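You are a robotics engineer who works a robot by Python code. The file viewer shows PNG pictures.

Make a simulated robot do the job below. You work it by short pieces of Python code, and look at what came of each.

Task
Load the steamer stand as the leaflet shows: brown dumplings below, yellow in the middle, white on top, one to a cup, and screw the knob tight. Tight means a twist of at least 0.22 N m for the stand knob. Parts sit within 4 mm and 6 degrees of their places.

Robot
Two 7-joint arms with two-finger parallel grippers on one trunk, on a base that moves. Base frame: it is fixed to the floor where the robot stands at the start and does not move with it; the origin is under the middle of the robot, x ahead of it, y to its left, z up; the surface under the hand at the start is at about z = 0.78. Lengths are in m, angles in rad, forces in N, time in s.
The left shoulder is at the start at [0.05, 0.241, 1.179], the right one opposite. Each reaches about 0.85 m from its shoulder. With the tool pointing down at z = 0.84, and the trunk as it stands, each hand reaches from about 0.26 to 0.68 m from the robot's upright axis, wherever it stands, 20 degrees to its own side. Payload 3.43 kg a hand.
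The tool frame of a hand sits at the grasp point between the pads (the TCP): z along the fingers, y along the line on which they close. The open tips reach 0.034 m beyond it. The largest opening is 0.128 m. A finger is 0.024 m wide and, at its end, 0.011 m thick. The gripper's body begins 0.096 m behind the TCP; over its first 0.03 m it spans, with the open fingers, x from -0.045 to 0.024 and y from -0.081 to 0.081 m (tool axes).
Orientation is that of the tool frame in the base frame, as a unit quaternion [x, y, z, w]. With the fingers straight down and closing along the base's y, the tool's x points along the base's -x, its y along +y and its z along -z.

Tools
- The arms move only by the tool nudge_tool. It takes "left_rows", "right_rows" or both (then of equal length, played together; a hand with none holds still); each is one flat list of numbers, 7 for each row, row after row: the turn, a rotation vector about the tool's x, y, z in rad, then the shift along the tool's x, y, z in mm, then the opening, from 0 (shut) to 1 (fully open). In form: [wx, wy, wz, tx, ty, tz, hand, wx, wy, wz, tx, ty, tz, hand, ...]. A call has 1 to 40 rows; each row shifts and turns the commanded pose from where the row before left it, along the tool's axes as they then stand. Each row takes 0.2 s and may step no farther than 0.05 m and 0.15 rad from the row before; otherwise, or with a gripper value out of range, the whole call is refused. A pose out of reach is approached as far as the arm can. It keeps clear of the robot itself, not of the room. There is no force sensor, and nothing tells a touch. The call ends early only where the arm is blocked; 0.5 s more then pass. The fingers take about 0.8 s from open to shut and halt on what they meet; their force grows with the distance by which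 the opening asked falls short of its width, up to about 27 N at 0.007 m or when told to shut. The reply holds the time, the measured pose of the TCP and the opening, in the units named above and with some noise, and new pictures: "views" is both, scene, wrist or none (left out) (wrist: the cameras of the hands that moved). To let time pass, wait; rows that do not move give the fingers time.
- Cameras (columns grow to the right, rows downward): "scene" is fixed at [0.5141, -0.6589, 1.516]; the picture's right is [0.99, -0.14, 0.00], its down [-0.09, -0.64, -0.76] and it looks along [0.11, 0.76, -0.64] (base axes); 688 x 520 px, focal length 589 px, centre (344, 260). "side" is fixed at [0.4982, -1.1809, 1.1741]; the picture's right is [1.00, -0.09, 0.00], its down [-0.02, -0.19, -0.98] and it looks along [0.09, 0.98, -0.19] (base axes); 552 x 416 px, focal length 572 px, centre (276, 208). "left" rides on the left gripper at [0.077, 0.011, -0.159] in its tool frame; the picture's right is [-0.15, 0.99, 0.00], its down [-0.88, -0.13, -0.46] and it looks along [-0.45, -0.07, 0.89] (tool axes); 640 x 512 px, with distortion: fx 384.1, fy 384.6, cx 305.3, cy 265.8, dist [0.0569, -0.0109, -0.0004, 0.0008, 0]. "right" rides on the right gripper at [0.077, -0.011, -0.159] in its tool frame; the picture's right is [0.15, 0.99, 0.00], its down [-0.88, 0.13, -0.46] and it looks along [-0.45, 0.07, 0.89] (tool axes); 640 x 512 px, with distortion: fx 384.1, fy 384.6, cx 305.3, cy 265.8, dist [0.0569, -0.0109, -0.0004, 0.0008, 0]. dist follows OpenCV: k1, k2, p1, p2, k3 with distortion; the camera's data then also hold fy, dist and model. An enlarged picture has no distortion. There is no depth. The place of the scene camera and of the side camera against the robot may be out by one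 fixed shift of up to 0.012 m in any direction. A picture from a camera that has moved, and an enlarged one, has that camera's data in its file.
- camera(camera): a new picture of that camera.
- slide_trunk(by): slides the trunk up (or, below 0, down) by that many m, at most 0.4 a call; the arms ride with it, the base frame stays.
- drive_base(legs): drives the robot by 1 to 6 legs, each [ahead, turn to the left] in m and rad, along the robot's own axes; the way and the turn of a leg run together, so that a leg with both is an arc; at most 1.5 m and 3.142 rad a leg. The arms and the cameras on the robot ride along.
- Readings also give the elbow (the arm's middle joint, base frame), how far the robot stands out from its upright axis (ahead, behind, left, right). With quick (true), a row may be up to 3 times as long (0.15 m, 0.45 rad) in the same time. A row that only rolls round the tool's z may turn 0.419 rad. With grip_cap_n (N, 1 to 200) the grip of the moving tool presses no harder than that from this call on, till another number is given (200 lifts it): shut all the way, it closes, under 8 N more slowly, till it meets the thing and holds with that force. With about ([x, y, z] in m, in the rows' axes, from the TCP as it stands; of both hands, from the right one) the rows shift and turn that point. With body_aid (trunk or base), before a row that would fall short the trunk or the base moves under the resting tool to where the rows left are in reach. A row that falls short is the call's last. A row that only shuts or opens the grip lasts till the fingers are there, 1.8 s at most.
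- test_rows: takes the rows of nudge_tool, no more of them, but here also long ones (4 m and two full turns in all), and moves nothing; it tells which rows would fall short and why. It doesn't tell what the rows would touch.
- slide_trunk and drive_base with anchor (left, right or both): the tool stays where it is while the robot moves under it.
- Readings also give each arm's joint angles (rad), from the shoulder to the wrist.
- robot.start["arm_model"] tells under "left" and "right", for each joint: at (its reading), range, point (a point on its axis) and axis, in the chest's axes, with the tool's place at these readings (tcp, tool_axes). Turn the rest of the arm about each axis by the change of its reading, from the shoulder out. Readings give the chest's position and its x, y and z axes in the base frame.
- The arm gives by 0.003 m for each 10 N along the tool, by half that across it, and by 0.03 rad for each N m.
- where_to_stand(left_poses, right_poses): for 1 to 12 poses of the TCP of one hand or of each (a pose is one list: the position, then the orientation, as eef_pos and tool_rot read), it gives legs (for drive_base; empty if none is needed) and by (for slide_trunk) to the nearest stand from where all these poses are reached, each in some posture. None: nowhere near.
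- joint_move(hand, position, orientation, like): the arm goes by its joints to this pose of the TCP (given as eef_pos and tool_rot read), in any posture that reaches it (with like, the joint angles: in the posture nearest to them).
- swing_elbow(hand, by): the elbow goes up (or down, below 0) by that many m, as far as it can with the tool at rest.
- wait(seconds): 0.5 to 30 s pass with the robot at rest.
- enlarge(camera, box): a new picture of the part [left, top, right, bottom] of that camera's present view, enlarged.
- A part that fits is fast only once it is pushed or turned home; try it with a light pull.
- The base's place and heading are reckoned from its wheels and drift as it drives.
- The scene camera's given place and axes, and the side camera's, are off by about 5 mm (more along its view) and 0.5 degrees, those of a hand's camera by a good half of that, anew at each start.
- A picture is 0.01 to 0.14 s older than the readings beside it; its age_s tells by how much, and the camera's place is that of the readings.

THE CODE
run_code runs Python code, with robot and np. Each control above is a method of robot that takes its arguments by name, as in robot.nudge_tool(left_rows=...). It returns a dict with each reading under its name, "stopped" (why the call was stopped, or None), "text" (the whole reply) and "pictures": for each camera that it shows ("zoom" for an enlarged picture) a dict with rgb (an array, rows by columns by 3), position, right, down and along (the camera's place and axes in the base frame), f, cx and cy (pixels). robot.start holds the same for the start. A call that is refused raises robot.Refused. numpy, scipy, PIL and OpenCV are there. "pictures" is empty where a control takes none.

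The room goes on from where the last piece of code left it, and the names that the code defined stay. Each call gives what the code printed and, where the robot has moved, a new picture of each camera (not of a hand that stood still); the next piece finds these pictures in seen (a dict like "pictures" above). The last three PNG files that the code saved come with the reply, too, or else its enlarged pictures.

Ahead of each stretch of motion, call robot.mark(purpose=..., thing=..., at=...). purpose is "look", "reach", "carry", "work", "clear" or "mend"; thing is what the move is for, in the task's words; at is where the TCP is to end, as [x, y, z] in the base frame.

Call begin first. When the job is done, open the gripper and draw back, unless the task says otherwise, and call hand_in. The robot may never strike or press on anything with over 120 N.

Request:
begin()

```text
The code runs in /workdir/runs/start0.
time_s: 0.0
left_eef_pos: [0.3809, 0.2679, 1.0247]
left_tool_rot: [0.0, 1.0, 0.0, 0.001]
left_opening: 0.1278
left_joint angles: [-0.534, 2.297, 0.585, 2.086, 2.086, -1.22, 0.82]
left_elbow: [0.174, 0.465, 1.355]
right_eef_pos: [0.4336, -0.0734, 1.0682]
right_tool_rot: [0.0, 1.0, 0.0, 0.0]
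right_opening: 0.1278
right_joint angles: [1.667, 0.401, -1.293, 1.679, -1.443, 1.873, -1.833]
right_elbow: [0.3369, -0.3425, 1.214]
trunk travel left (down, up): [-0.35, 0.051]
robot x, y, heading: [-0.0024, -0.0016, 0.005]
stands out: [0.479, 0.28, 0.54, 0.408]
chest position: [0.0003, 0.0005, 1.1782]
chest axes: [[1.0, 0.0, 0.0], [0.0, 1.0, 0.0], [0.0, 0.0, 1.0]]
at 0 s; pictures: scene, right, left, side
```

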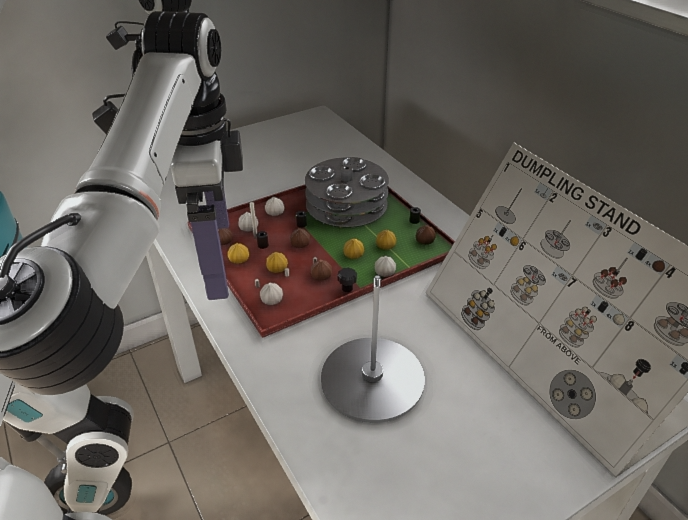

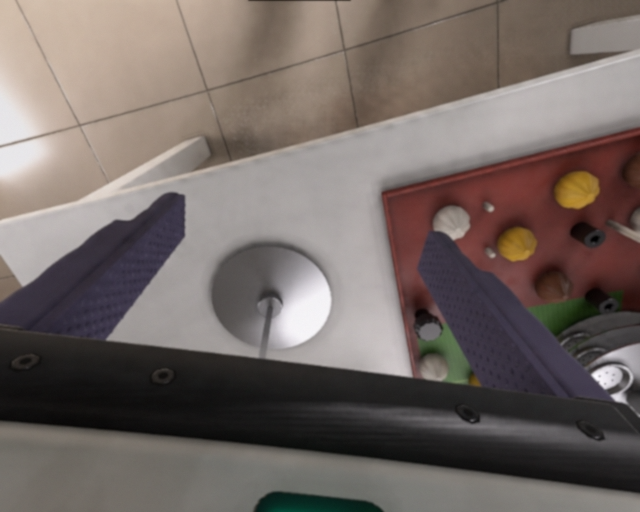

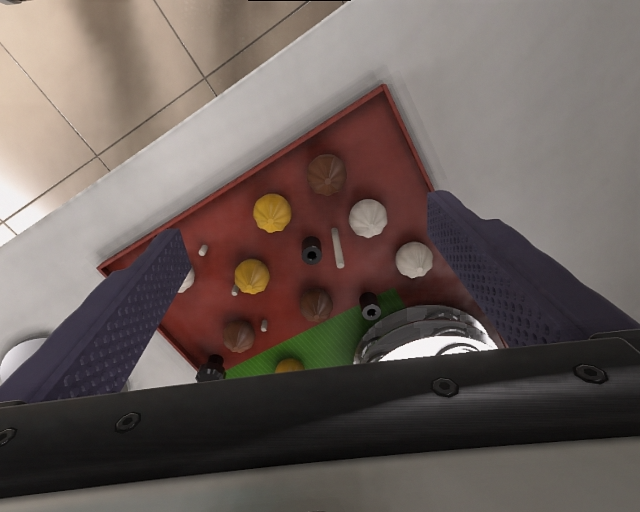

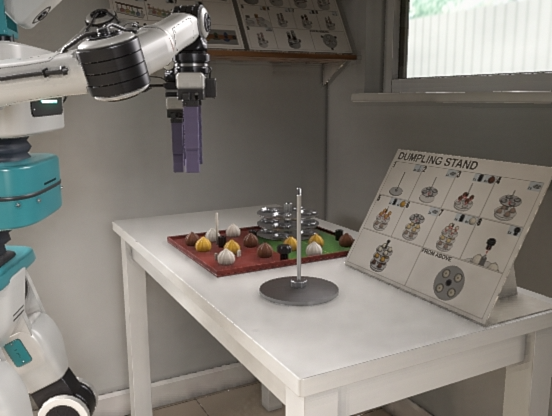

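```python
from PIL import Image
def save(p,name):
    Image.fromarray(np.asarray(p['rgb']).astype(np.uint8)).save(name)
r=robot.enlarge(camera='scene',box=[420,130,688,480]); p=r['pictures']['zoom']; print(r['text']); print(p['rgb'].shape); save(p,'a.png')
r=robot.enlarge(camera='side',box=[340,140,552,330]); p=r['pictures']['zoom']; save(p,'b.png')
r=robot.enlarge(camera='scene',box=[200,140,470,345]); p=r['pictures']['zoom']; save(p,'c.png')
print(robot.start.keys())
print(robot.start['arm_model'])
```

```text
1.49 times; it has an f, cx and cy of its own
(520, 688, 3)
dict_keys(['stopped', 'text', 'time_s', 'left_eef_pos', 'left_tool_rot', 'left_opening', 'left_joint angles', 'left_elbow', 'right_eef_pos', 'right_tool_rot', 'right_opening', 'right_joint angles', 'right_elbow', 'trunk travel left (down, up)', 'robot x, y, heading', 'stands out', 'chest position', 'chest axes', 'pictures', 'arm_model'])
{'left': {'at': [-0.53494, 2.29755, 0.58486, 2.08602, 2.08602, -1.22086, 0.82083], 'range': [[-1.15192, 2.96706], [-0.40143, 2.56563], [-2.56563, 2.56563], [0.03491, 2.51327], [-2.86234, 2.86234], [-2.00713, 2.00713], [-3.00197, 3.00197]], 'point': [[0.05, 0.1768, 0.0], [0.05, 0.2412, 0.0], [0.0815, 0.3107, 0.0532], [0.1735, 0.4655, 0.1758], [0.2501, 0.4089, 0.1522], [0.3807, 0.2686, 0.0823], [0.3807, 0.2686, 0.0273]], 'axis': [[0.0, -1.0, 0.0], [0.8603, 0.0, -0.5097], [-0.3387, -0.7473, -0.5716], [0.1574, 0.554, -0.8175], [-0.6404, 0.6875, 0.3426], [-0.7317, -0.6816, -0.0001], [-0.0003, 0.0002, 1.0]], 'slides': [False, False, False, False, False, False, False], 'tcp': [0.3808, 0.2686, -0.1537], 'tool_axes': [[-1.0, 0.0, -0.0003], [0.0, 1.0, -0.0002], [0.0003, -0.0002, -1.0]]}, 'right': {'at': [1.66731, 0.40073, -1.29399, 1.67813, -1.44339, 1.87221, -1.8326], 'range': [[-1.15192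, 2.96706], [-0.40143, 2.56563], [-2.56563, 2.56563], [0.03491, 2.51327], [-2.86234, 2.86234], [-2.00713, 2.00713], [-3.00197, 3.00197]], 'point': [[0.05, -0.1767, 0.0], [0.05, -0.2411, 0.0], [0.1352, -0.2774, 0.0082], [0.3411, -0.3444, 0.0337], [0.3837, -0.2617, 0.0646], [0.4341, -0.0735, 0.1251], [0.4341, -0.0735, 0.0701]], 'axis': [[0.0, -1.0, 0.0], [0.0963, 0.0, -0.9954], [0.9165, -0.3901, 0.0887], [-0.1987, -0.2516, 0.9472], [0.247, 0.9224, 0.2968], [-0.966, 0.2587, 0.0001], [-0.0001, 0.0001, -1.0]], 'slides': [False, False, False, False, False, False, False], 'tcp': [0.4341, -0.0735, -0.1109], 'tool_axes': [[-1.0, -0.0002, 0.0001], [-0.0002, 1.0, 0.0001], [-0.0001, 0.0001, -1.0]]}}
at 0 s; pictures: a.png, b.png, c.png
```

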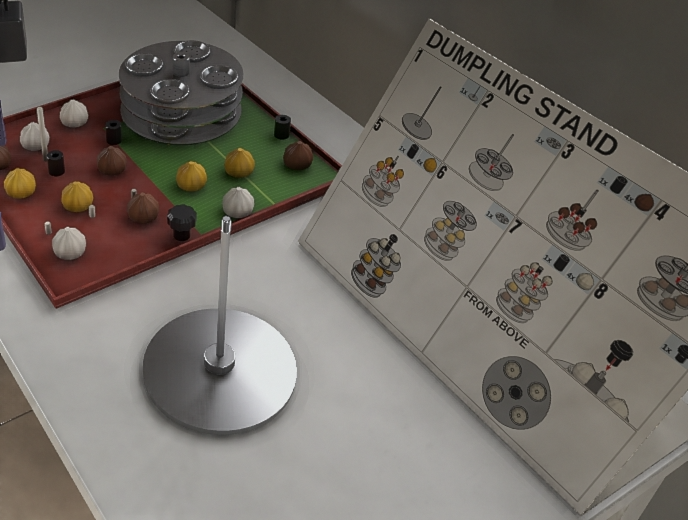

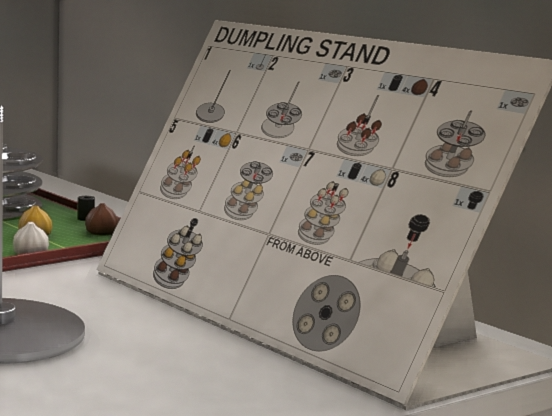

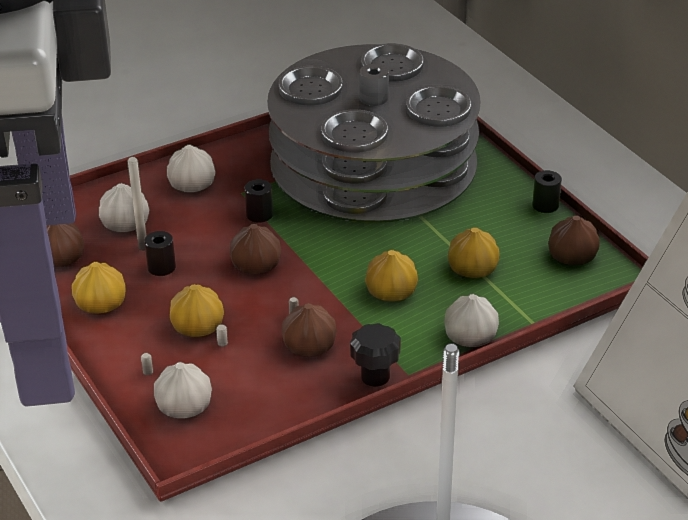

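```python
def zoom(cam,box,name=None):
    r=robot.enlarge(camera=cam,box=box); p=r['pictures']['zoom']
    if name: save(p,name)
    return p
zoom('side',[370,160,465,232],'a.png')
zoom('side',[440,170,535,242],'b.png')
zoom('side',[410,205,520,310],'c.png')
```

```text
at 0 s; pictures: a.png, b.png, c.png
```

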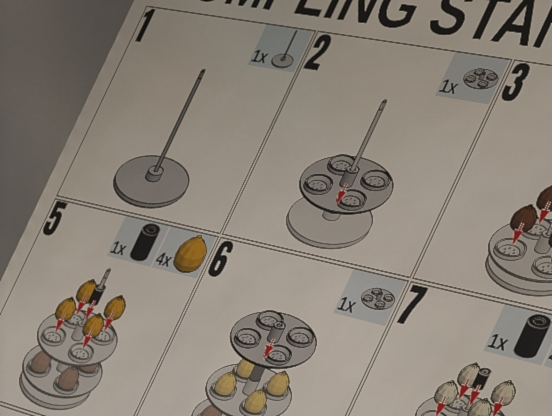

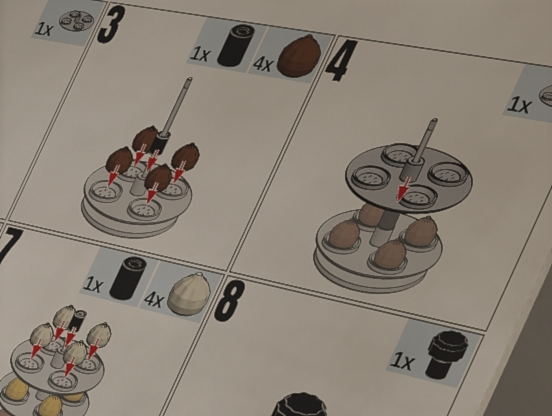

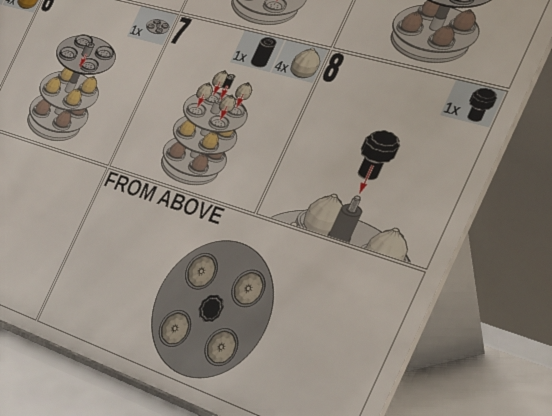

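```python
zoom('scene',[470,170,585,270],'a.png')
zoom('scene',[570,225,688,350],'b.png')
zoom('scene',[540,280,688,430],'c.png')
```

```text
at 0 s; pictures: a.png, b.png, c.png
```

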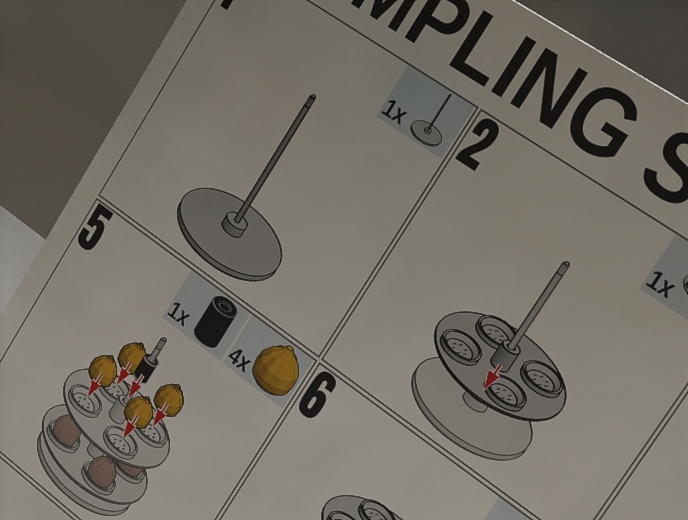

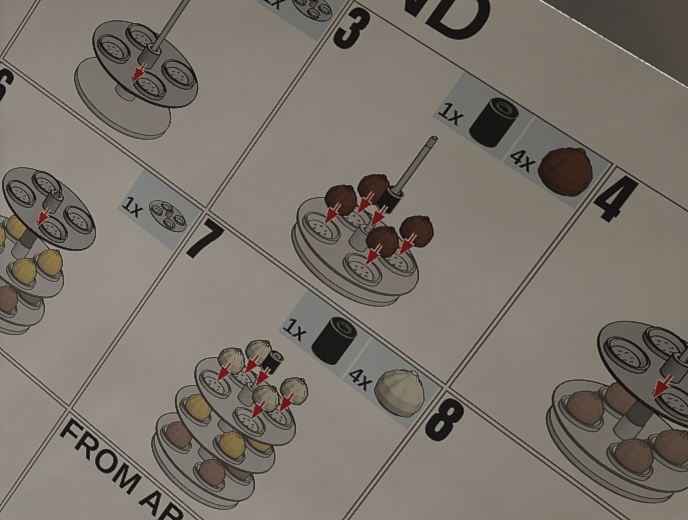

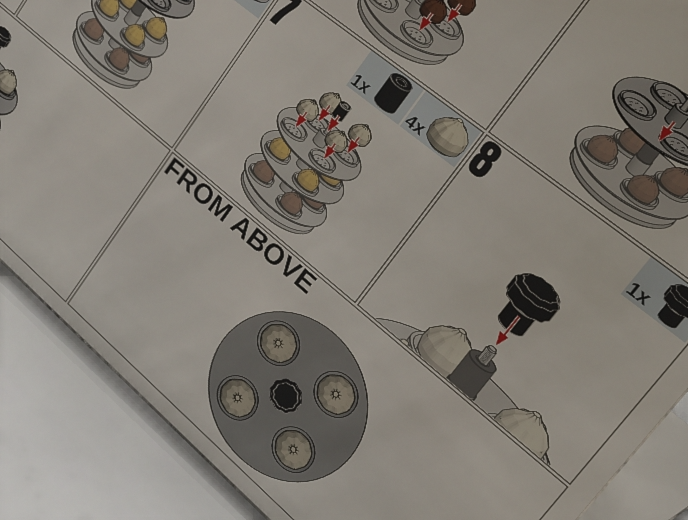

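```python
zoom('scene',[295,145,405,235],'a.png')
zoom('side',[245,190,335,260],'b.png')
zoom('side',[240,175,355,315],'c.png')
```

```text
at 0 s; pictures: a.png, b.png, c.png
```

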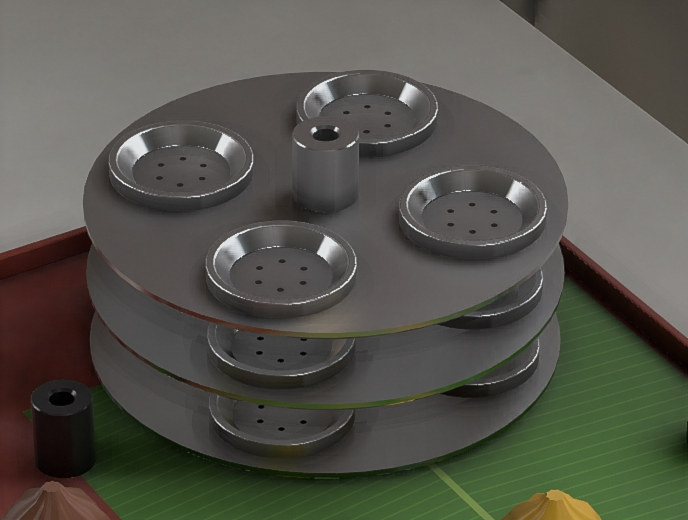

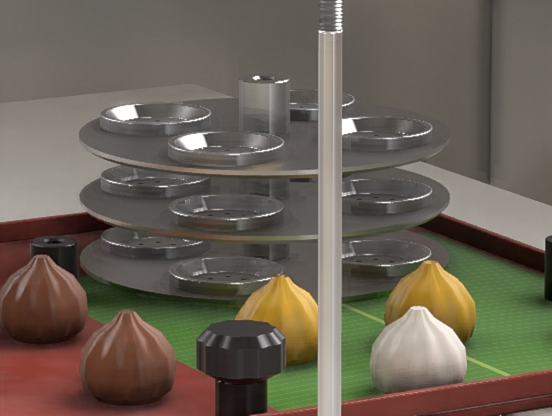

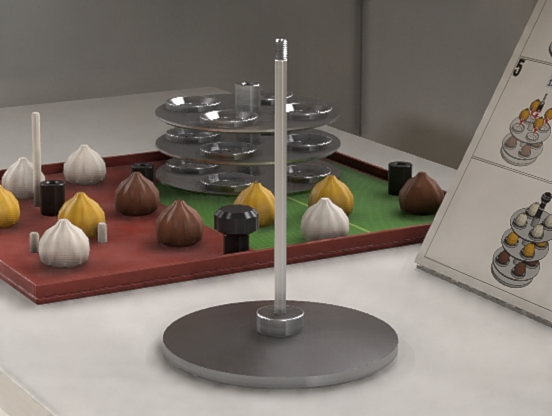

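```python
zoom('side',[160,200,290,285],'a.png')
zoom('side',[350,225,425,285],'b.png')
zoom('scene',[440,270,530,345],'c.png')
```

```text
at 0 s; pictures: a.png, b.png, c.png
```

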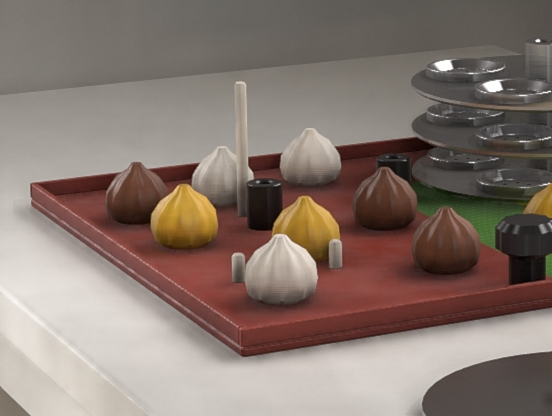

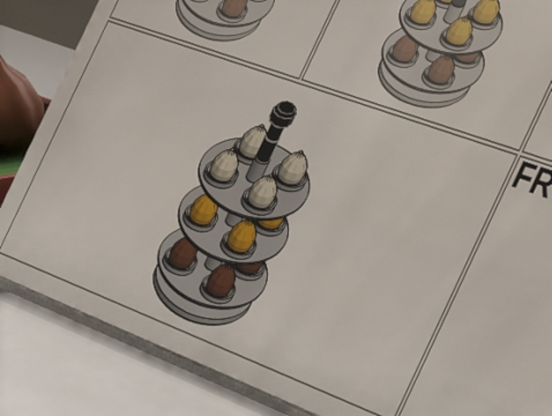

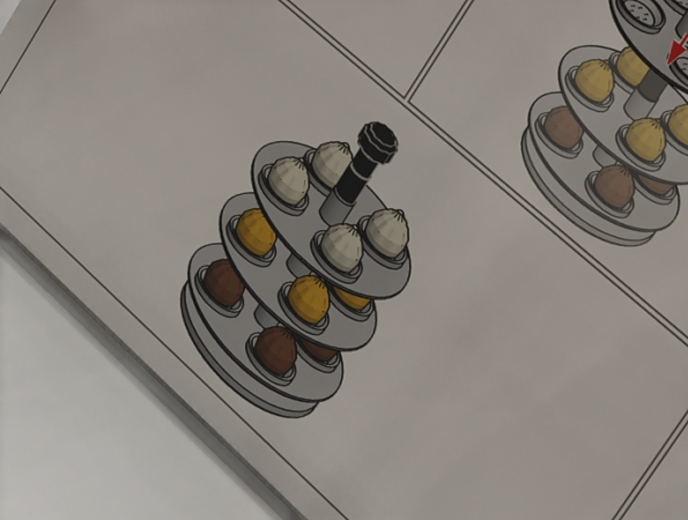

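```python
import cv2, pickle
from scipy.spatial.transform import Rotation as Rot
from scipy.optimize import least_squares
np.set_printoptions(precision=4,suppress=True,linewidth=150)
for k,p in robot.start['pictures'].items():
    print(k,{a:(b if a!='rgb' else b.shape) for a,b in p.items()})
zL=zoom('left',[80,70,520,400],'a.png')
print({a:(b if a!='rgb' else b.shape) for a,b in zL.items()})
zR=zoom('right',[380,130,640,400],'b.png')
zR2=zoom('right',[195,230,355,370],'c.png')
print([m for m in dir(robot) if not m.startswith('_')])
```

```text
scene {'position': array([ 0.5141, -0.6589,  1.516 ]), 'right': array([ 0.9904, -0.1381,  0.    ]), 'down': array([-0.0891, -0.6386, -0.7644]), 'along': array([ 0.1056,  0.757 , -0.6448]), 'f': 588.8, 'cx': 344.0, 'cy': 260.0, 'age_s': 0.119, 'rgb': (520, 688, 3)}
right {'position': array([ 0.3575, -0.086 ,  1.2262]), 'right': array([-0.1456,  0.9893, -0.0011]), 'down': array([0.881 , 0.1301, 0.4546]), 'along': array([ 0.45  ,  0.0653, -0.8907]), 'f': 384.1, 'cx': 305.3, 'cy': 265.8, 'fy': 384.6, 'dist': array([ 0.0569, -0.0109, -0.0004,  0.0008,  0.    ]), 'model': 'radial', 'age_s': 0.118, 'rgb': (512, 640, 3)}
left {'position': array([0.3046, 0.2808, 1.1826]), 'right': array([ 0.1463,  0.9892, -0.0007]), 'down': array([ 0.8805, -0.1299,  0.4559]), 'along': array([ 0.451 , -0.0673, -0.89  ]), 'f': 384.1, 'cx': 305.3, 'cy': 265.8, 'fy': 384.6, 'dist': array([ 0.0569, -0.0109, -0.0004,  0.0008,  0.    ]), 'model': 'radial', 'age_s': 0.133, 'rgb': (512, 640, 3)}
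side {'position': array([ 0.4982, -1.1809,  1.1741]), 'right': array([ 0.996 , -0.0897,  0.    ]), 'down': array([-0.017 , -0.1886, -0.9819]), 'along': array([ 0.0881,  0.978 , -0.1893]), 'f': 571.5, 'cx': 276.0, 'cy': 208.0, 'age_s': 0.139, 'rgb': (416, 552, 3)}
{'position': array([0.3046, 0.2808, 1.1826]), 'right': array([ 0.1463,  0.9892, -0.0007]), 'down': array([ 0.8805, -0.1299,  0.4559]), 'along': array([ 0.451 , -0.0673, -0.89  ]), 'f': 568.3, 'cx': 327.8, 'cy': 300.0, 'age_s': 0.133, 'rgb': (512, 640, 3)}
['Refused', 'start']
at 0 s; pictures: a.png, b.png, c.png
```

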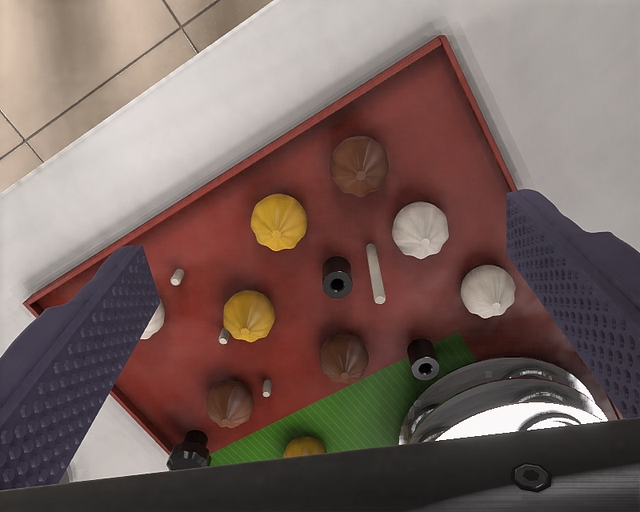

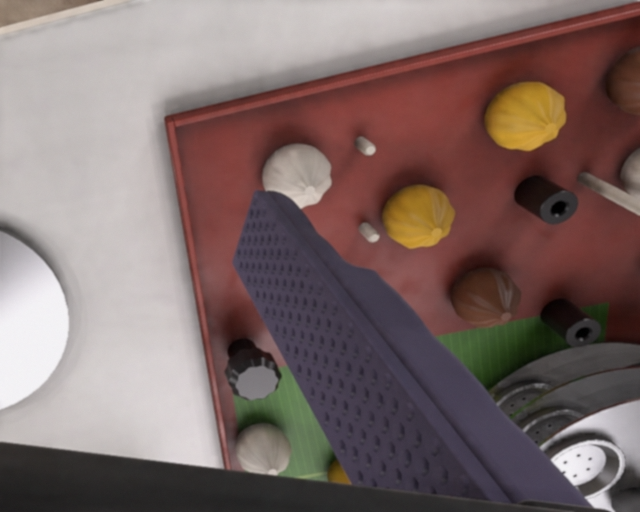

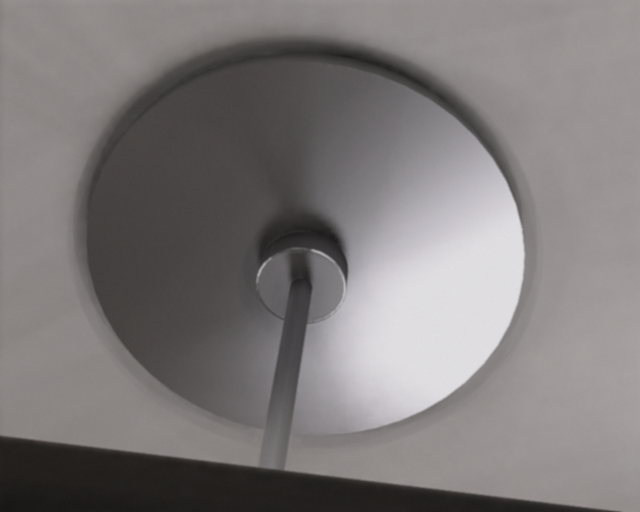

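```python
def Rcam(p): return np.array([p['right'],p['down'],p['along']],float)
def ray(p,u,v):
    f=p['f']; fy=p.get('fy',f)
    x=(u-p['cx'])/f; y=(v-p['cy'])/fy
    if 'dist' in p:
        K=np.array([[f,0,p['cx']],[0,fy,p['cy']],[0,0,1]])
        x,y=cv2.undistortPoints(np.array([[[u,v]]],float),K,np.array(p['dist'],float))[0,0]
    d=Rcam(p).T@np.array([x,y,1.]); return np.array(p['position'],float),d/np.linalg.norm(d)
def proj(p,X):
    X=np.asarray(X,float); c=(X-p['position'])@Rcam(p).T
    x=c[...,0]/c[...,2]; y=c[...,1]/c[...,2]
    if 'dist' in p:
        k1,k2,p1,p2,k3=p['dist']; r2=x*x+y*y; k=1+k1*r2+k2*r2*r2
        x,y=x*k+2*p1*x*y+p2*(r2+2*x*x), y*k+p1*(r2+2*y*y)+2*p2*x*y
    return np.stack([p['cx']+p['f']*x,p['cy']+p.get('fy',p['f'])*y],-1)
def tri(obs):
    A=np.zeros((3,3));b=np.zeros(3)
    for p,u,v in obs:
        o,d=ray(p,u,v); M=np.eye(3)-np.outer(d,d); A+=M; b+=M@o
    X=np.linalg.solve(A,b)
    return X,[np.round(proj(p,X)-[u,v],1) for p,u,v in obs]
def onz(p,u,v,z):
    o,d=ray(p,u,v); return o+d*(z-o[2])/d[2]
P0=robot.start['pictures']
sc,sd,cl,cr=P0['scene'],P0['side'],P0['left'],P0['right']
rough={
'B1':[(sd,192,232),(cl,327,181)],
'Y1':[(sc,238,244),(sd,203,238),(cl,272,220),(cr,591,192)],
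'Y2':[(sc,276,253),(sd,232,240),(cl,249,287),(cr,524,250)],
'W1':[(sc,271,283),(sd,226,249),(cr,456,229)],
'W2':[(sd,212,228),(cl,371,228)],
'W3':[(sc,274,198),(sd,233,224),(cl,420,269)],
'B2':[(sc,300,229),(sd,250,233),(cl,318,313)],
'B3':[(sc,321,261),(sd,265,242),(cl,236,345)],
'Y3':[(sc,353,240),(sd,291,235)],
'Y4':[(sc,386,230),(sd,315,233)],
'W4':[(sc,385,257),(sd,313,241),(cr,435,376)],
'B4':[(sc,426,225),(sd,346,233)],
'S1':[(sc,262,234),(sd,222,237),(cl,311,254),(cr,594,240)],
'S2':[(sc,301,214),(sd,252,232),(cl,372,311),(cr,609,306)],
'S3':[(sc,415,210),(sd,339,230)],
'K':[(sc,347,274),(sd,284,245),(cr,428,331)],
'H':[(sc,347,168),(sd,288,202)],
'R':[(sc,377,277),(sd,299,188)],
'peg':[(sc,252,203),(sd,217,212),(cl,341,266)],
'T1':[(sc,263,332),(sd,217,272),(cr,383,193),(cl,97,268)],
'T2':[(sd,168,237),(cl,385,85)],
}
RX={}
for k,o in rough.items():
    X,e=tri(o); RX[k]=X; print(k,X,e)
```

```text
B1 [0.405  0.2875 0.8283] [array([-1.9,  0.6]), array([1.4, 5.6])]
Y1 [0.4352 0.2278 0.8242] [array([-0.5, -0.1]), array([-2.1,  1.4]), array([-0. ,  3.9]), array([1. , 3.3])]
Y2 [0.5067 0.1882 0.8259] [array([0.6, 0.1]), array([-2.5,  2. ]), array([-0.9,  4.2]), array([2.8, 2.6])]
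W1 [0.4935 0.101  0.8305] [array([0.3, 0.5]), array([-1.9,  0.5]), array([0.1, 4.2])]
W2 [0.457  0.3247 0.829 ] [array([-1.6,  0.7]), array([1.1, 4.7])]
W3 [0.5123 0.3718 0.8263] [array([ 0.7, -0.9]), array([-2.2,  1.5]), array([0.5, 5. ])]
B2 [0.555  0.259  0.8251] [array([-0.4, -0.7]), array([-2. ,  2.1]), array([0.9, 6.5])]
B3 [0.5858 0.1573 0.8255] [array([ 0. , -0.9]), array([-2.6,  2.5]), array([0.5, 6.8])]
Y3 [0.6542 0.1898 0.8397] [array([ 2.6, -0.2]), array([-1.9,  0.1])]
Y4 [0.7199 0.2144 0.8375] [array([ 1.7, -0.2]), array([-1.3,  0.1])]
W4 [0.7015 0.1404 0.8325] [array([0.6, 0.4]), array([-2.1,  1.4]), array([0.5, 4.5])]
B4 [0.8016 0.2255 0.8329] [array([ 1.9, -0.2]), array([-1.4,  0.2])]
S1 [0.483  0.2606 0.818 ] [array([ 0.7, -0.2]), array([-1.9,  1.2]), array([0.4, 5.6]), array([ 1.7, -1. ])]
S2 [0.564  0.3199 0.8159] [array([ 0.9, -0.4]), array([-1.6,  1. ]), array([0.5, 3.9]), array([ 0.3, -0.8])]
S3 [0.795  0.2856 0.8269] [array([ 2.1, -0.2]), array([-1.6,  0.2])]
K [0.6281 0.1074 0.833 ] [array([ 1. , -1.2]), array([-2.1,  1.4]), array([-0.9,  2.6])]
H [0.666  0.3575 0.8923] [array([ 2. , -0.2]), array([-1.4,  0.1])]
R [ 0.6384 -0.0962  1.0026] [array([ 1.7, -0.1]), array([-1.1,  0.1])]
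peg [0.4701 0.2885 0.8766] [array([ 0.7, -1.8]), array([-2.3,  1.9]), array([-0.2,  5.6])]
T1 [0.4724 0.0205 0.7983] [array([-0.8, -0.3]), array([-2.3,  1.6]), array([0.5, 3. ]), array([0.1, 3.5])]
T2 [0.3356 0.349  0.8022] [array([-2.1,  0.2]), array([1.2, 7.1])]
at 0 s; pictures: none, as the robot has not moved
```

```python
from PIL import ImageDraw
def nat(cam):
    return robot.camera(camera=cam)['pictures'][cam]
def zoom_at(cam,base,X,k=6.0):
    u,v=proj(base,X); H,W=base['rgb'].shape[:2]
    w=W/k;h=H/k
    l=min(max(u-w/2,0),W-w); t=min(max(v-h/2,0),H-h)
    return zoom(cam,[int(round(l)),int(round(t)),int(round(l+w)),int(round(t+h))])
def tile(p,uv,half=55,s=2,label=''):
    u0,v0=int(round(uv[0]))-half,int(round(uv[1]))-half
    im=Image.fromarray(p['rgb'].astype(np.uint8)).crop((u0,v0,u0+2*half,v0+2*half)).resize((2*half*s,2*half*s),Image.BICUBIC)
    ImageDraw.Draw(im).text((3,3),label,fill=(0,255,255))
    return im,(u0,v0,s)
MT={}
def montage(cam,base,pts,name,cols=4,half=55,s=2,k=6.0,gamma=0.75):
    n=len(pts); T=2*half*s; rows=(n+cols-1)//cols
    M=Image.new('RGB',(cols*T,rows*T)); info={}
    for i,(key,X) in enumerate(pts.items()):
        p=zoom_at(cam,base,X,k); im,(u0,v0,s_)=tile(p,proj(p,X),half,s,key)
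        im=im.point(lambda x:int(255*(x/255)**gamma))
        ox,oy=(i%cols)*T,(i//cols)*T; M.paste(im,(ox,oy)); info[key]=(p,u0,v0,s,ox,oy)
    M.save(name); MT[name]=info; return info
def mobs(info,key,U,V):
    p,u0,v0,s,ox,oy=info[key]; return (p,u0+(U-ox)/s,v0+(V-oy)/s)
RX['p1']=tri([(sc,257,281),(sd,216,252),(cl,202,254)])[0]
RX['p2']=tri([(sc,287,270),(sd,239,249),(cl,234,293)])[0]
RX['p3']=tri([(sc,315,259),(cl,264,329)])[0]
m_sc=montage('scene',sc,{k:RX[k] for k in ['S1','S2','S3','H','R','K','peg','p1','p2','p3','T1','W1','Y1','Y2','W3','B2']},'a.png')
m_sd=montage('side',sd,{k:RX[k] for k in ['S1','S2','S3','H','R','K','peg','p1','p2','T2','T1','W1','Y1','Y2','W3','B2']},'b.png')
m_cl=montage('left',cl,{k:RX[k] for k in ['S1','S2','peg','p1','p2','p3','T1','T2','Y1','Y2','W3','B2','B1','B3','W2']},'c.png',k=4)
```

```text
at 0 s; pictures: a.png, b.png, c.png
```

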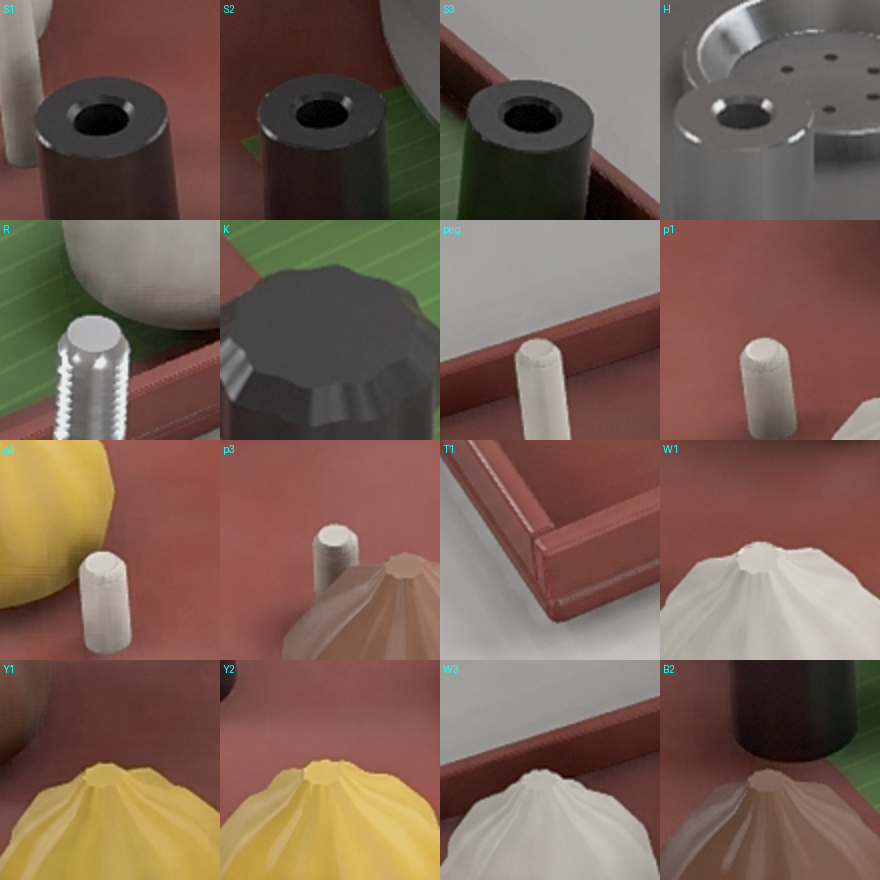

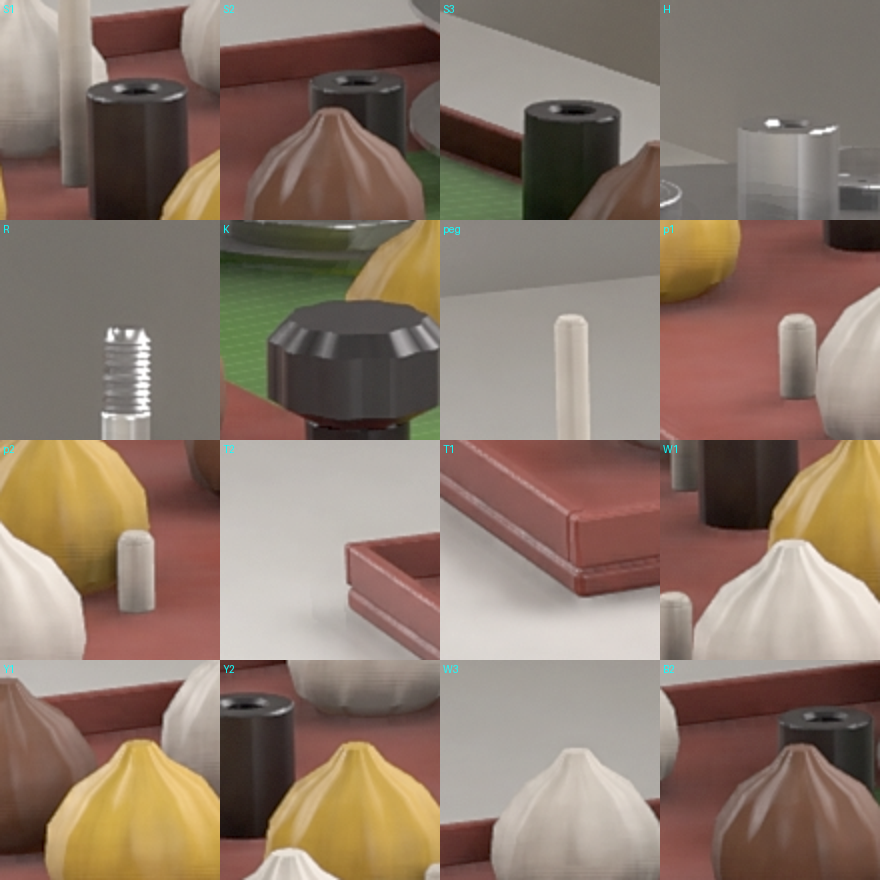

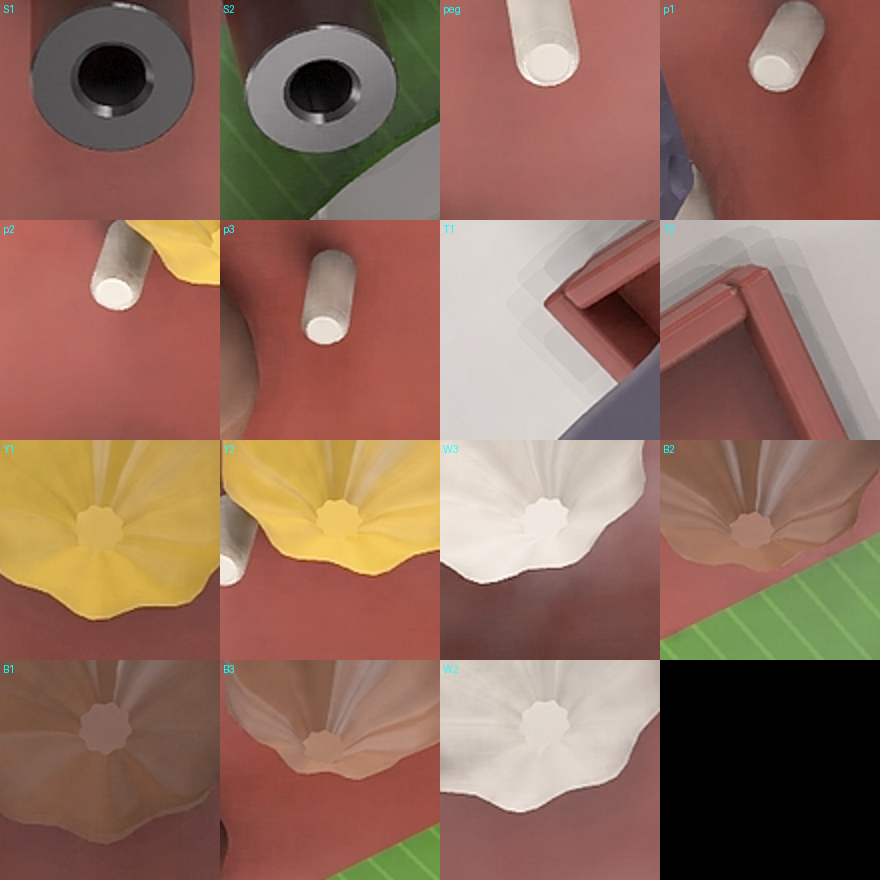

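```python
OBS=[]  # (point, camera name, picture, u, v)
def add(cam,info,d):
    for k,(U,V) in d.items():
        p,u,v=mobs(info,k,U,V); OBS.append((k,cam,{a:b for a,b in p.items() if a!='rgb'},u,v))
add('scene',m_sc,{'S1':(101,115),'S2':(321,110),'S3':(530,114),'H':(743,113),'R':(93,333),'K':(325,326),'peg':(538,348),'p1':(763,349),'p2':(102,562),'p3':(335,535),'W1':(759,557),'Y1':(104,774),'Y2':(324,772),'W3':(539,781),'B2':(767,781)})
add('side',m_sd,{'S1':(137,90),'S2':(357,80),'S3':(572,109),'H':(788,124),'R':(127,329),'K':(353,316),'peg':(571,316),'p1':(797,316),'p2':(136,532),'W1':(792,542),'Y1':(141,743),'Y2':(356,745),'W3':(575,750),'B2':(801,746)})
add('left',m_cl,{'S1':(112,79),'S2':(321,90),'peg':(549,62),'p1':(772,70),'p2':(114,292),'p3':(323,330),'Y1':(99,527),'Y2':(338,518),'W3':(545,518),'B2':(750,529),'B1':(105,728),'B3':(323,745),'W2':(545,723)})
RX['C']=onz(cr,270,302,0.80)
m_cr=montage('right',cr,{k:RX[k] for k in ['S1','S2','peg','p1','p2','K','W1','Y1','Y2','W4','B2','C']},'a.png',k=4)
m_sc2=montage('scene',sc,{k:RX[k] for k in ['B3','B4','Y3','Y4','W4','W2','B1']},'b.png')
m_sd2=montage('side',sd,{k:RX[k] for k in ['B3','B4','Y3','Y4','W4','W2','B1']},'c.png')
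```

```text
at 0 s; pictures: a.png, b.png, c.png
```

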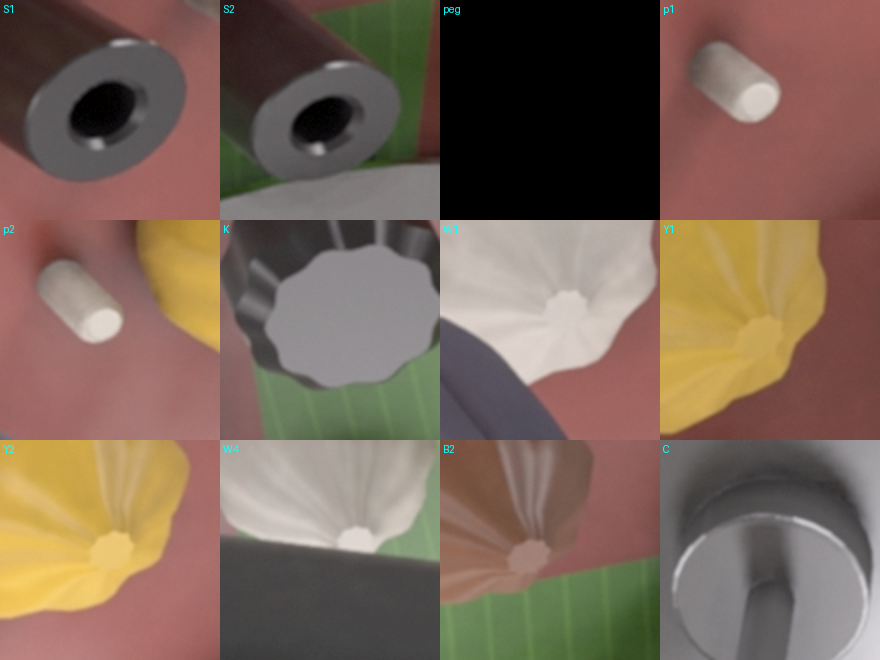

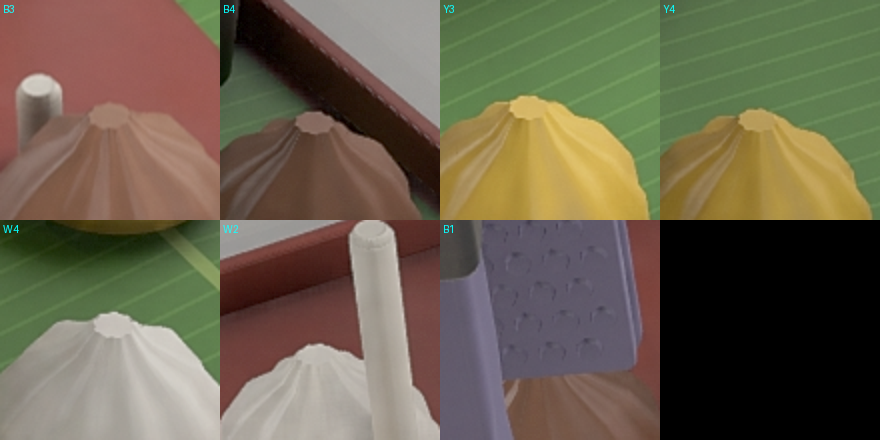

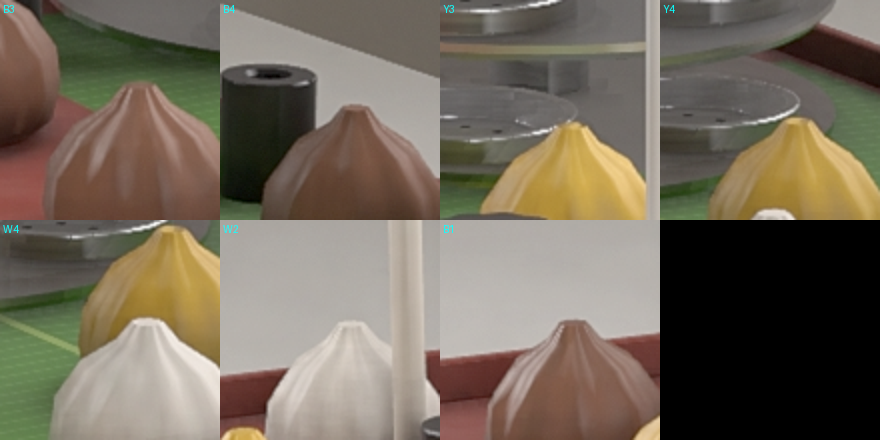

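```python
add('right',m_cr,{'S1':(106,110),'S2':(326,121),'p1':(759,101),'p2':(104,324),'K':(357,316),'W1':(566,309),'Y1':(759,335),'Y2':(111,551),'W4':(357,542),'B2':(529,556),'C':(770,594)})
add('scene',m_sc2,{'B3':(109,116),'B4':(315,122),'Y3':(527,107),'Y4':(757,120),'W4':(113,325),'W2':(314,354)})
add('side',m_sd2,{'B3':(140,85),'B4':(356,107),'Y3':(572,125),'Y4':(797,121),'W4':(147,321),'W2':(351,323),'B1':(572,322)})
zf1=zoom('scene',[150,215,265,302],'a.png')
zf2=zoom('side',[145,112,237,181],'b.png')
zf3=zoom('side',[100,0,290,180],'c.png')
```

```text
at 0 s; pictures: a.png, b.png, c.png
```

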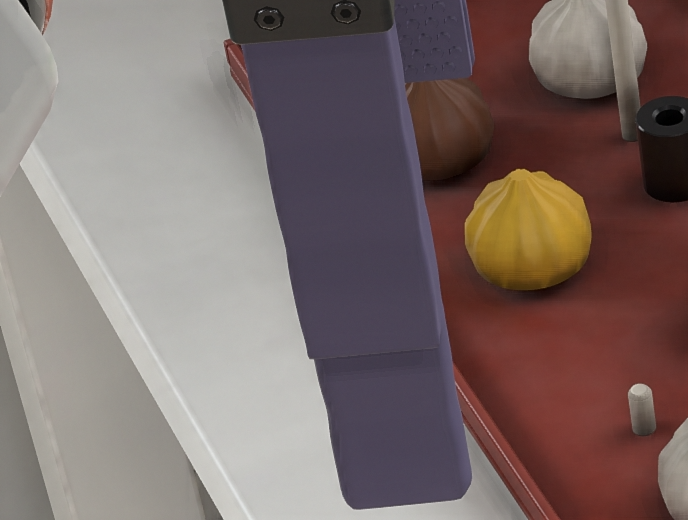

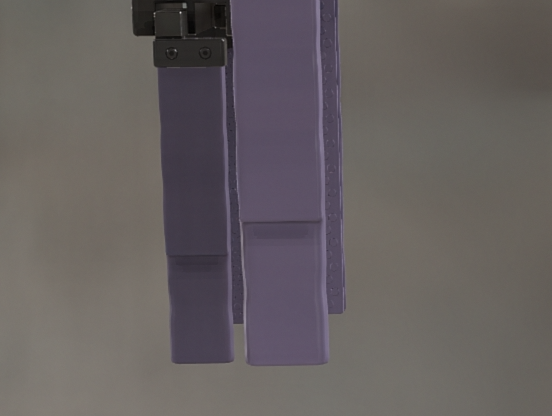

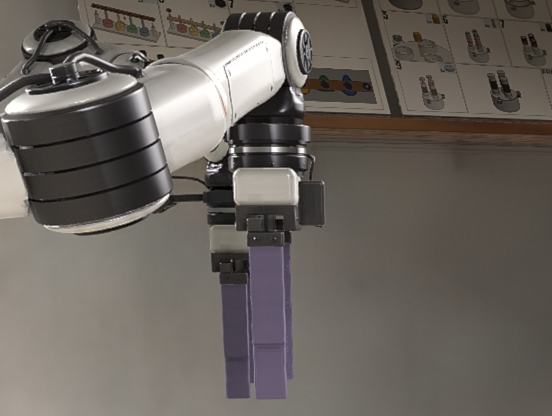

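```python
S=robot.start
def Tof(r,h):
    return np.array(r[h+'_eef_pos'],float),Rot.from_quat(r[h+'_tool_rot'])
def strip(p): return {a:b for a,b in p.items() if a!='rgb'}
def corr(p,c):
    # c: rotvec (camera axes), shift (camera axes)
    q=dict(p); R=Rcam(p); R2=Rot.from_rotvec(c[:3]).as_matrix()@R
    q['right'],q['down'],q['along']=R2; q['position']=np.array(p['position'])+R.T@c[3:6]; return q
pl,Rl=Tof(S,'left'); pr,Rr=Tof(S,'right')
FIX=[('side',strip(zf2),288,365,pr+Rr.apply([0,-0.073,0.034])),('side',strip(zf2),202,363,pl+Rl.apply([0,-0.073,0.034])),('scene',strip(zf1),408,504,pr+Rr.apply([0,-0.073,0.0335]))]
names=sorted(set(o[0] for o in OBS)-{'C'})
cams=['scene','side','left','right']
DUM=[n for n in names if n[0] in 'BYW']
def res(x):
    C={c:x[6*i:6*i+6] for i,c in enumerate(cams)}
    P={n:x[24+3*i:27+3*i] for i,n in enumerate(names)}
    r=[]
    for k,c,p,u,v in OBS:
        if k in P: r+=list((proj(corr(p,C[c]),P[k])-[u,v])/1.0)
    for c,p,u,v,X in FIX: r+=list((proj(corr(p,C[c]),X)-[u,v])/3.0)
    for c in cams:
        s=(0.009,0.009) if c in('scene','side') else (0.005,0.003)
        r+=list(C[c][:3]/s[0])+list(C[c][3:]/s[1])
    zd=np.mean([P[n][2] for n in DUM]); r+=[(P[n][2]-zd)/0.0005 for n in DUM]
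    zs=np.mean([P[n][2] for n in['S1','S2','S3']]); r+=[(P[n][2]-zs)/0.0003 for n in['S1','S2','S3']]
    return np.array(r)
x0=np.concatenate([np.zeros(24)]+[RX[n] for n in names])
sol=least_squares(res,x0,x_scale=0.001)
CC={c:sol.x[6*i:6*i+6] for i,c in enumerate(cams)}
PW={n:sol.x[24+3*i:27+3*i] for i,n in enumerate(names)}
cov=np.linalg.inv(sol.jac.T@sol.jac); sd_=np.sqrt(np.diag(cov))
for c in cams: print(c,CC[c])
for i,n in enumerate(names): print(n,PW[n],sd_[24+3*i:27+3*i])
print(np.round(sol.fun,1))
```

```text
scene [-0.0026 -0.0053 -0.0034 -0.0071  0.0043  0.0016]
side [ 0.0013  0.0012 -0.0041 -0.0057  0.0064 -0.0007]
left [ 0.0014 -0.0013  0.0008  0.0004 -0.0002  0.0001]
right [-0.0043  0.0015  0.0034  0.0025 -0.0003  0.0007]
B1 [0.4021 0.2883 0.8225] [0.0011 0.0025 0.0015]
B2 [0.5537 0.2574 0.8226] [0.0013 0.0025 0.0015]
B3 [0.5841 0.1573 0.8225] [0.0012 0.0021 0.0015]
B4 [0.8011 0.2328 0.8225] [0.0023 0.0029 0.0015]
H [0.6649 0.381  0.8761] [0.0018 0.0036 0.0016]
K [0.6262 0.115  0.8253] [0.0014 0.002  0.0014]
R [ 0.6349 -0.0895  0.9934] [0.0012 0.0015 0.001 ]
S1 [0.4807 0.2623 0.8144] [0.0011 0.0025 0.0015]
S2 [0.5621 0.3201 0.8145] [0.0014 0.0028 0.0015]
S3 [0.7953 0.2993 0.8145] [0.0023 0.0031 0.0016]
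W1 [0.49   0.1065 0.8226] [0.0009 0.0019 0.0014]
W2 [0.4538 0.3261 0.8225] [0.0012 0.0027 0.0015]
W3 [0.5101 0.373  0.8223] [0.0013 0.003  0.0015]
W4 [0.7028 0.1504 0.8226] [0.0017 0.0022 0.0015]
Y1 [0.4334 0.2275 0.8225] [0.001  0.0023 0.0014]
Y2 [0.5045 0.1904 0.8226] [0.001  0.0022 0.0014]
Y3 [0.653  0.2101 0.8225] [0.0016 0.0025 0.0015]
Y4 [0.7202 0.2288 0.8224] [0.0019 0.0027 0.0015]
p1 [0.4661 0.1432 0.8028] [0.0009 0.002  0.0015]
p2 [0.5213 0.1667 0.8026] [0.0011 0.0021 0.0015]
p3 [0.5764 0.1899 0.8027] [0.0013 0.0023 0.0016]
peg [0.4672 0.2899 0.8713] [0.0011 0.0025 0.0013]
[ 0.1  0.4  0.  -0.1 -0.  -0.1  0.2 -0.   0.3 -0.  -1.7 -0.1 -0.1 -0.1  0.2 -0.3  0.  -0.1  0.2 -0.2 -0.4  0.8 -0.1  0.6 -0.   0.1  0.  -0.6  0.2
 -0.2  0.  -0.7 -0.1  0.1  0.   0.2 -0.2  0.  -0.5  0.1  1.8  0.3  0.1  0.1  0.1 -0.1 -0.1  0.2  0.  -0.1 -0.8 -0.3  0.7 -0.2  0.1  0.1 -0.6  0.3
 -0.  -0.3  0.1  0.4 -0.   0.   0.2  0.2 -0.1  0.  -0.1 -0.2  0.2  0.3 -0.1 -0.2 -0.2 -0.1  0.2  0.4 -0.1 -0.2 -0.  -0.1 -0.1 -0.2  0.1  0.2 -0.
 -0.4 -0.3 -0.6  0.  -0.  -0.2  0.3  0.4  0.6  0.1  0.3  0.2 -0.2 -0.  -0.  -0.2 -0.3  0.2  0.  -0.1  0.   0.5 -0.1 -0.   0.  -0.  -0.1  0.5 -0.1
 -0.2 -0.1  0.1 -0.1 -0.6  0.1  0.1 -0.1  0.   0.2 -0.3 -0.1  0.4 -0.2 -0.4  0.1  0.3  0.7 -0.  -0.3 -0.3 -0.6 -0.4 -0.8  0.5  0.2  0.1  0.1 -0.5
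 -0.6  0.7 -0.1  0.3 -0.3  0.2  0.1 -0.1  0.  -0.9  0.3  0.7  0.8 -0.1  0.2 -0.1  0.2 -0.1 -0.   0.3  0.  -0.3  0.1 -0.   0.1  0.  -0.1 -0.1  0.
  0.1]
at 0 s; pictures: none, as the robot has not moved
```

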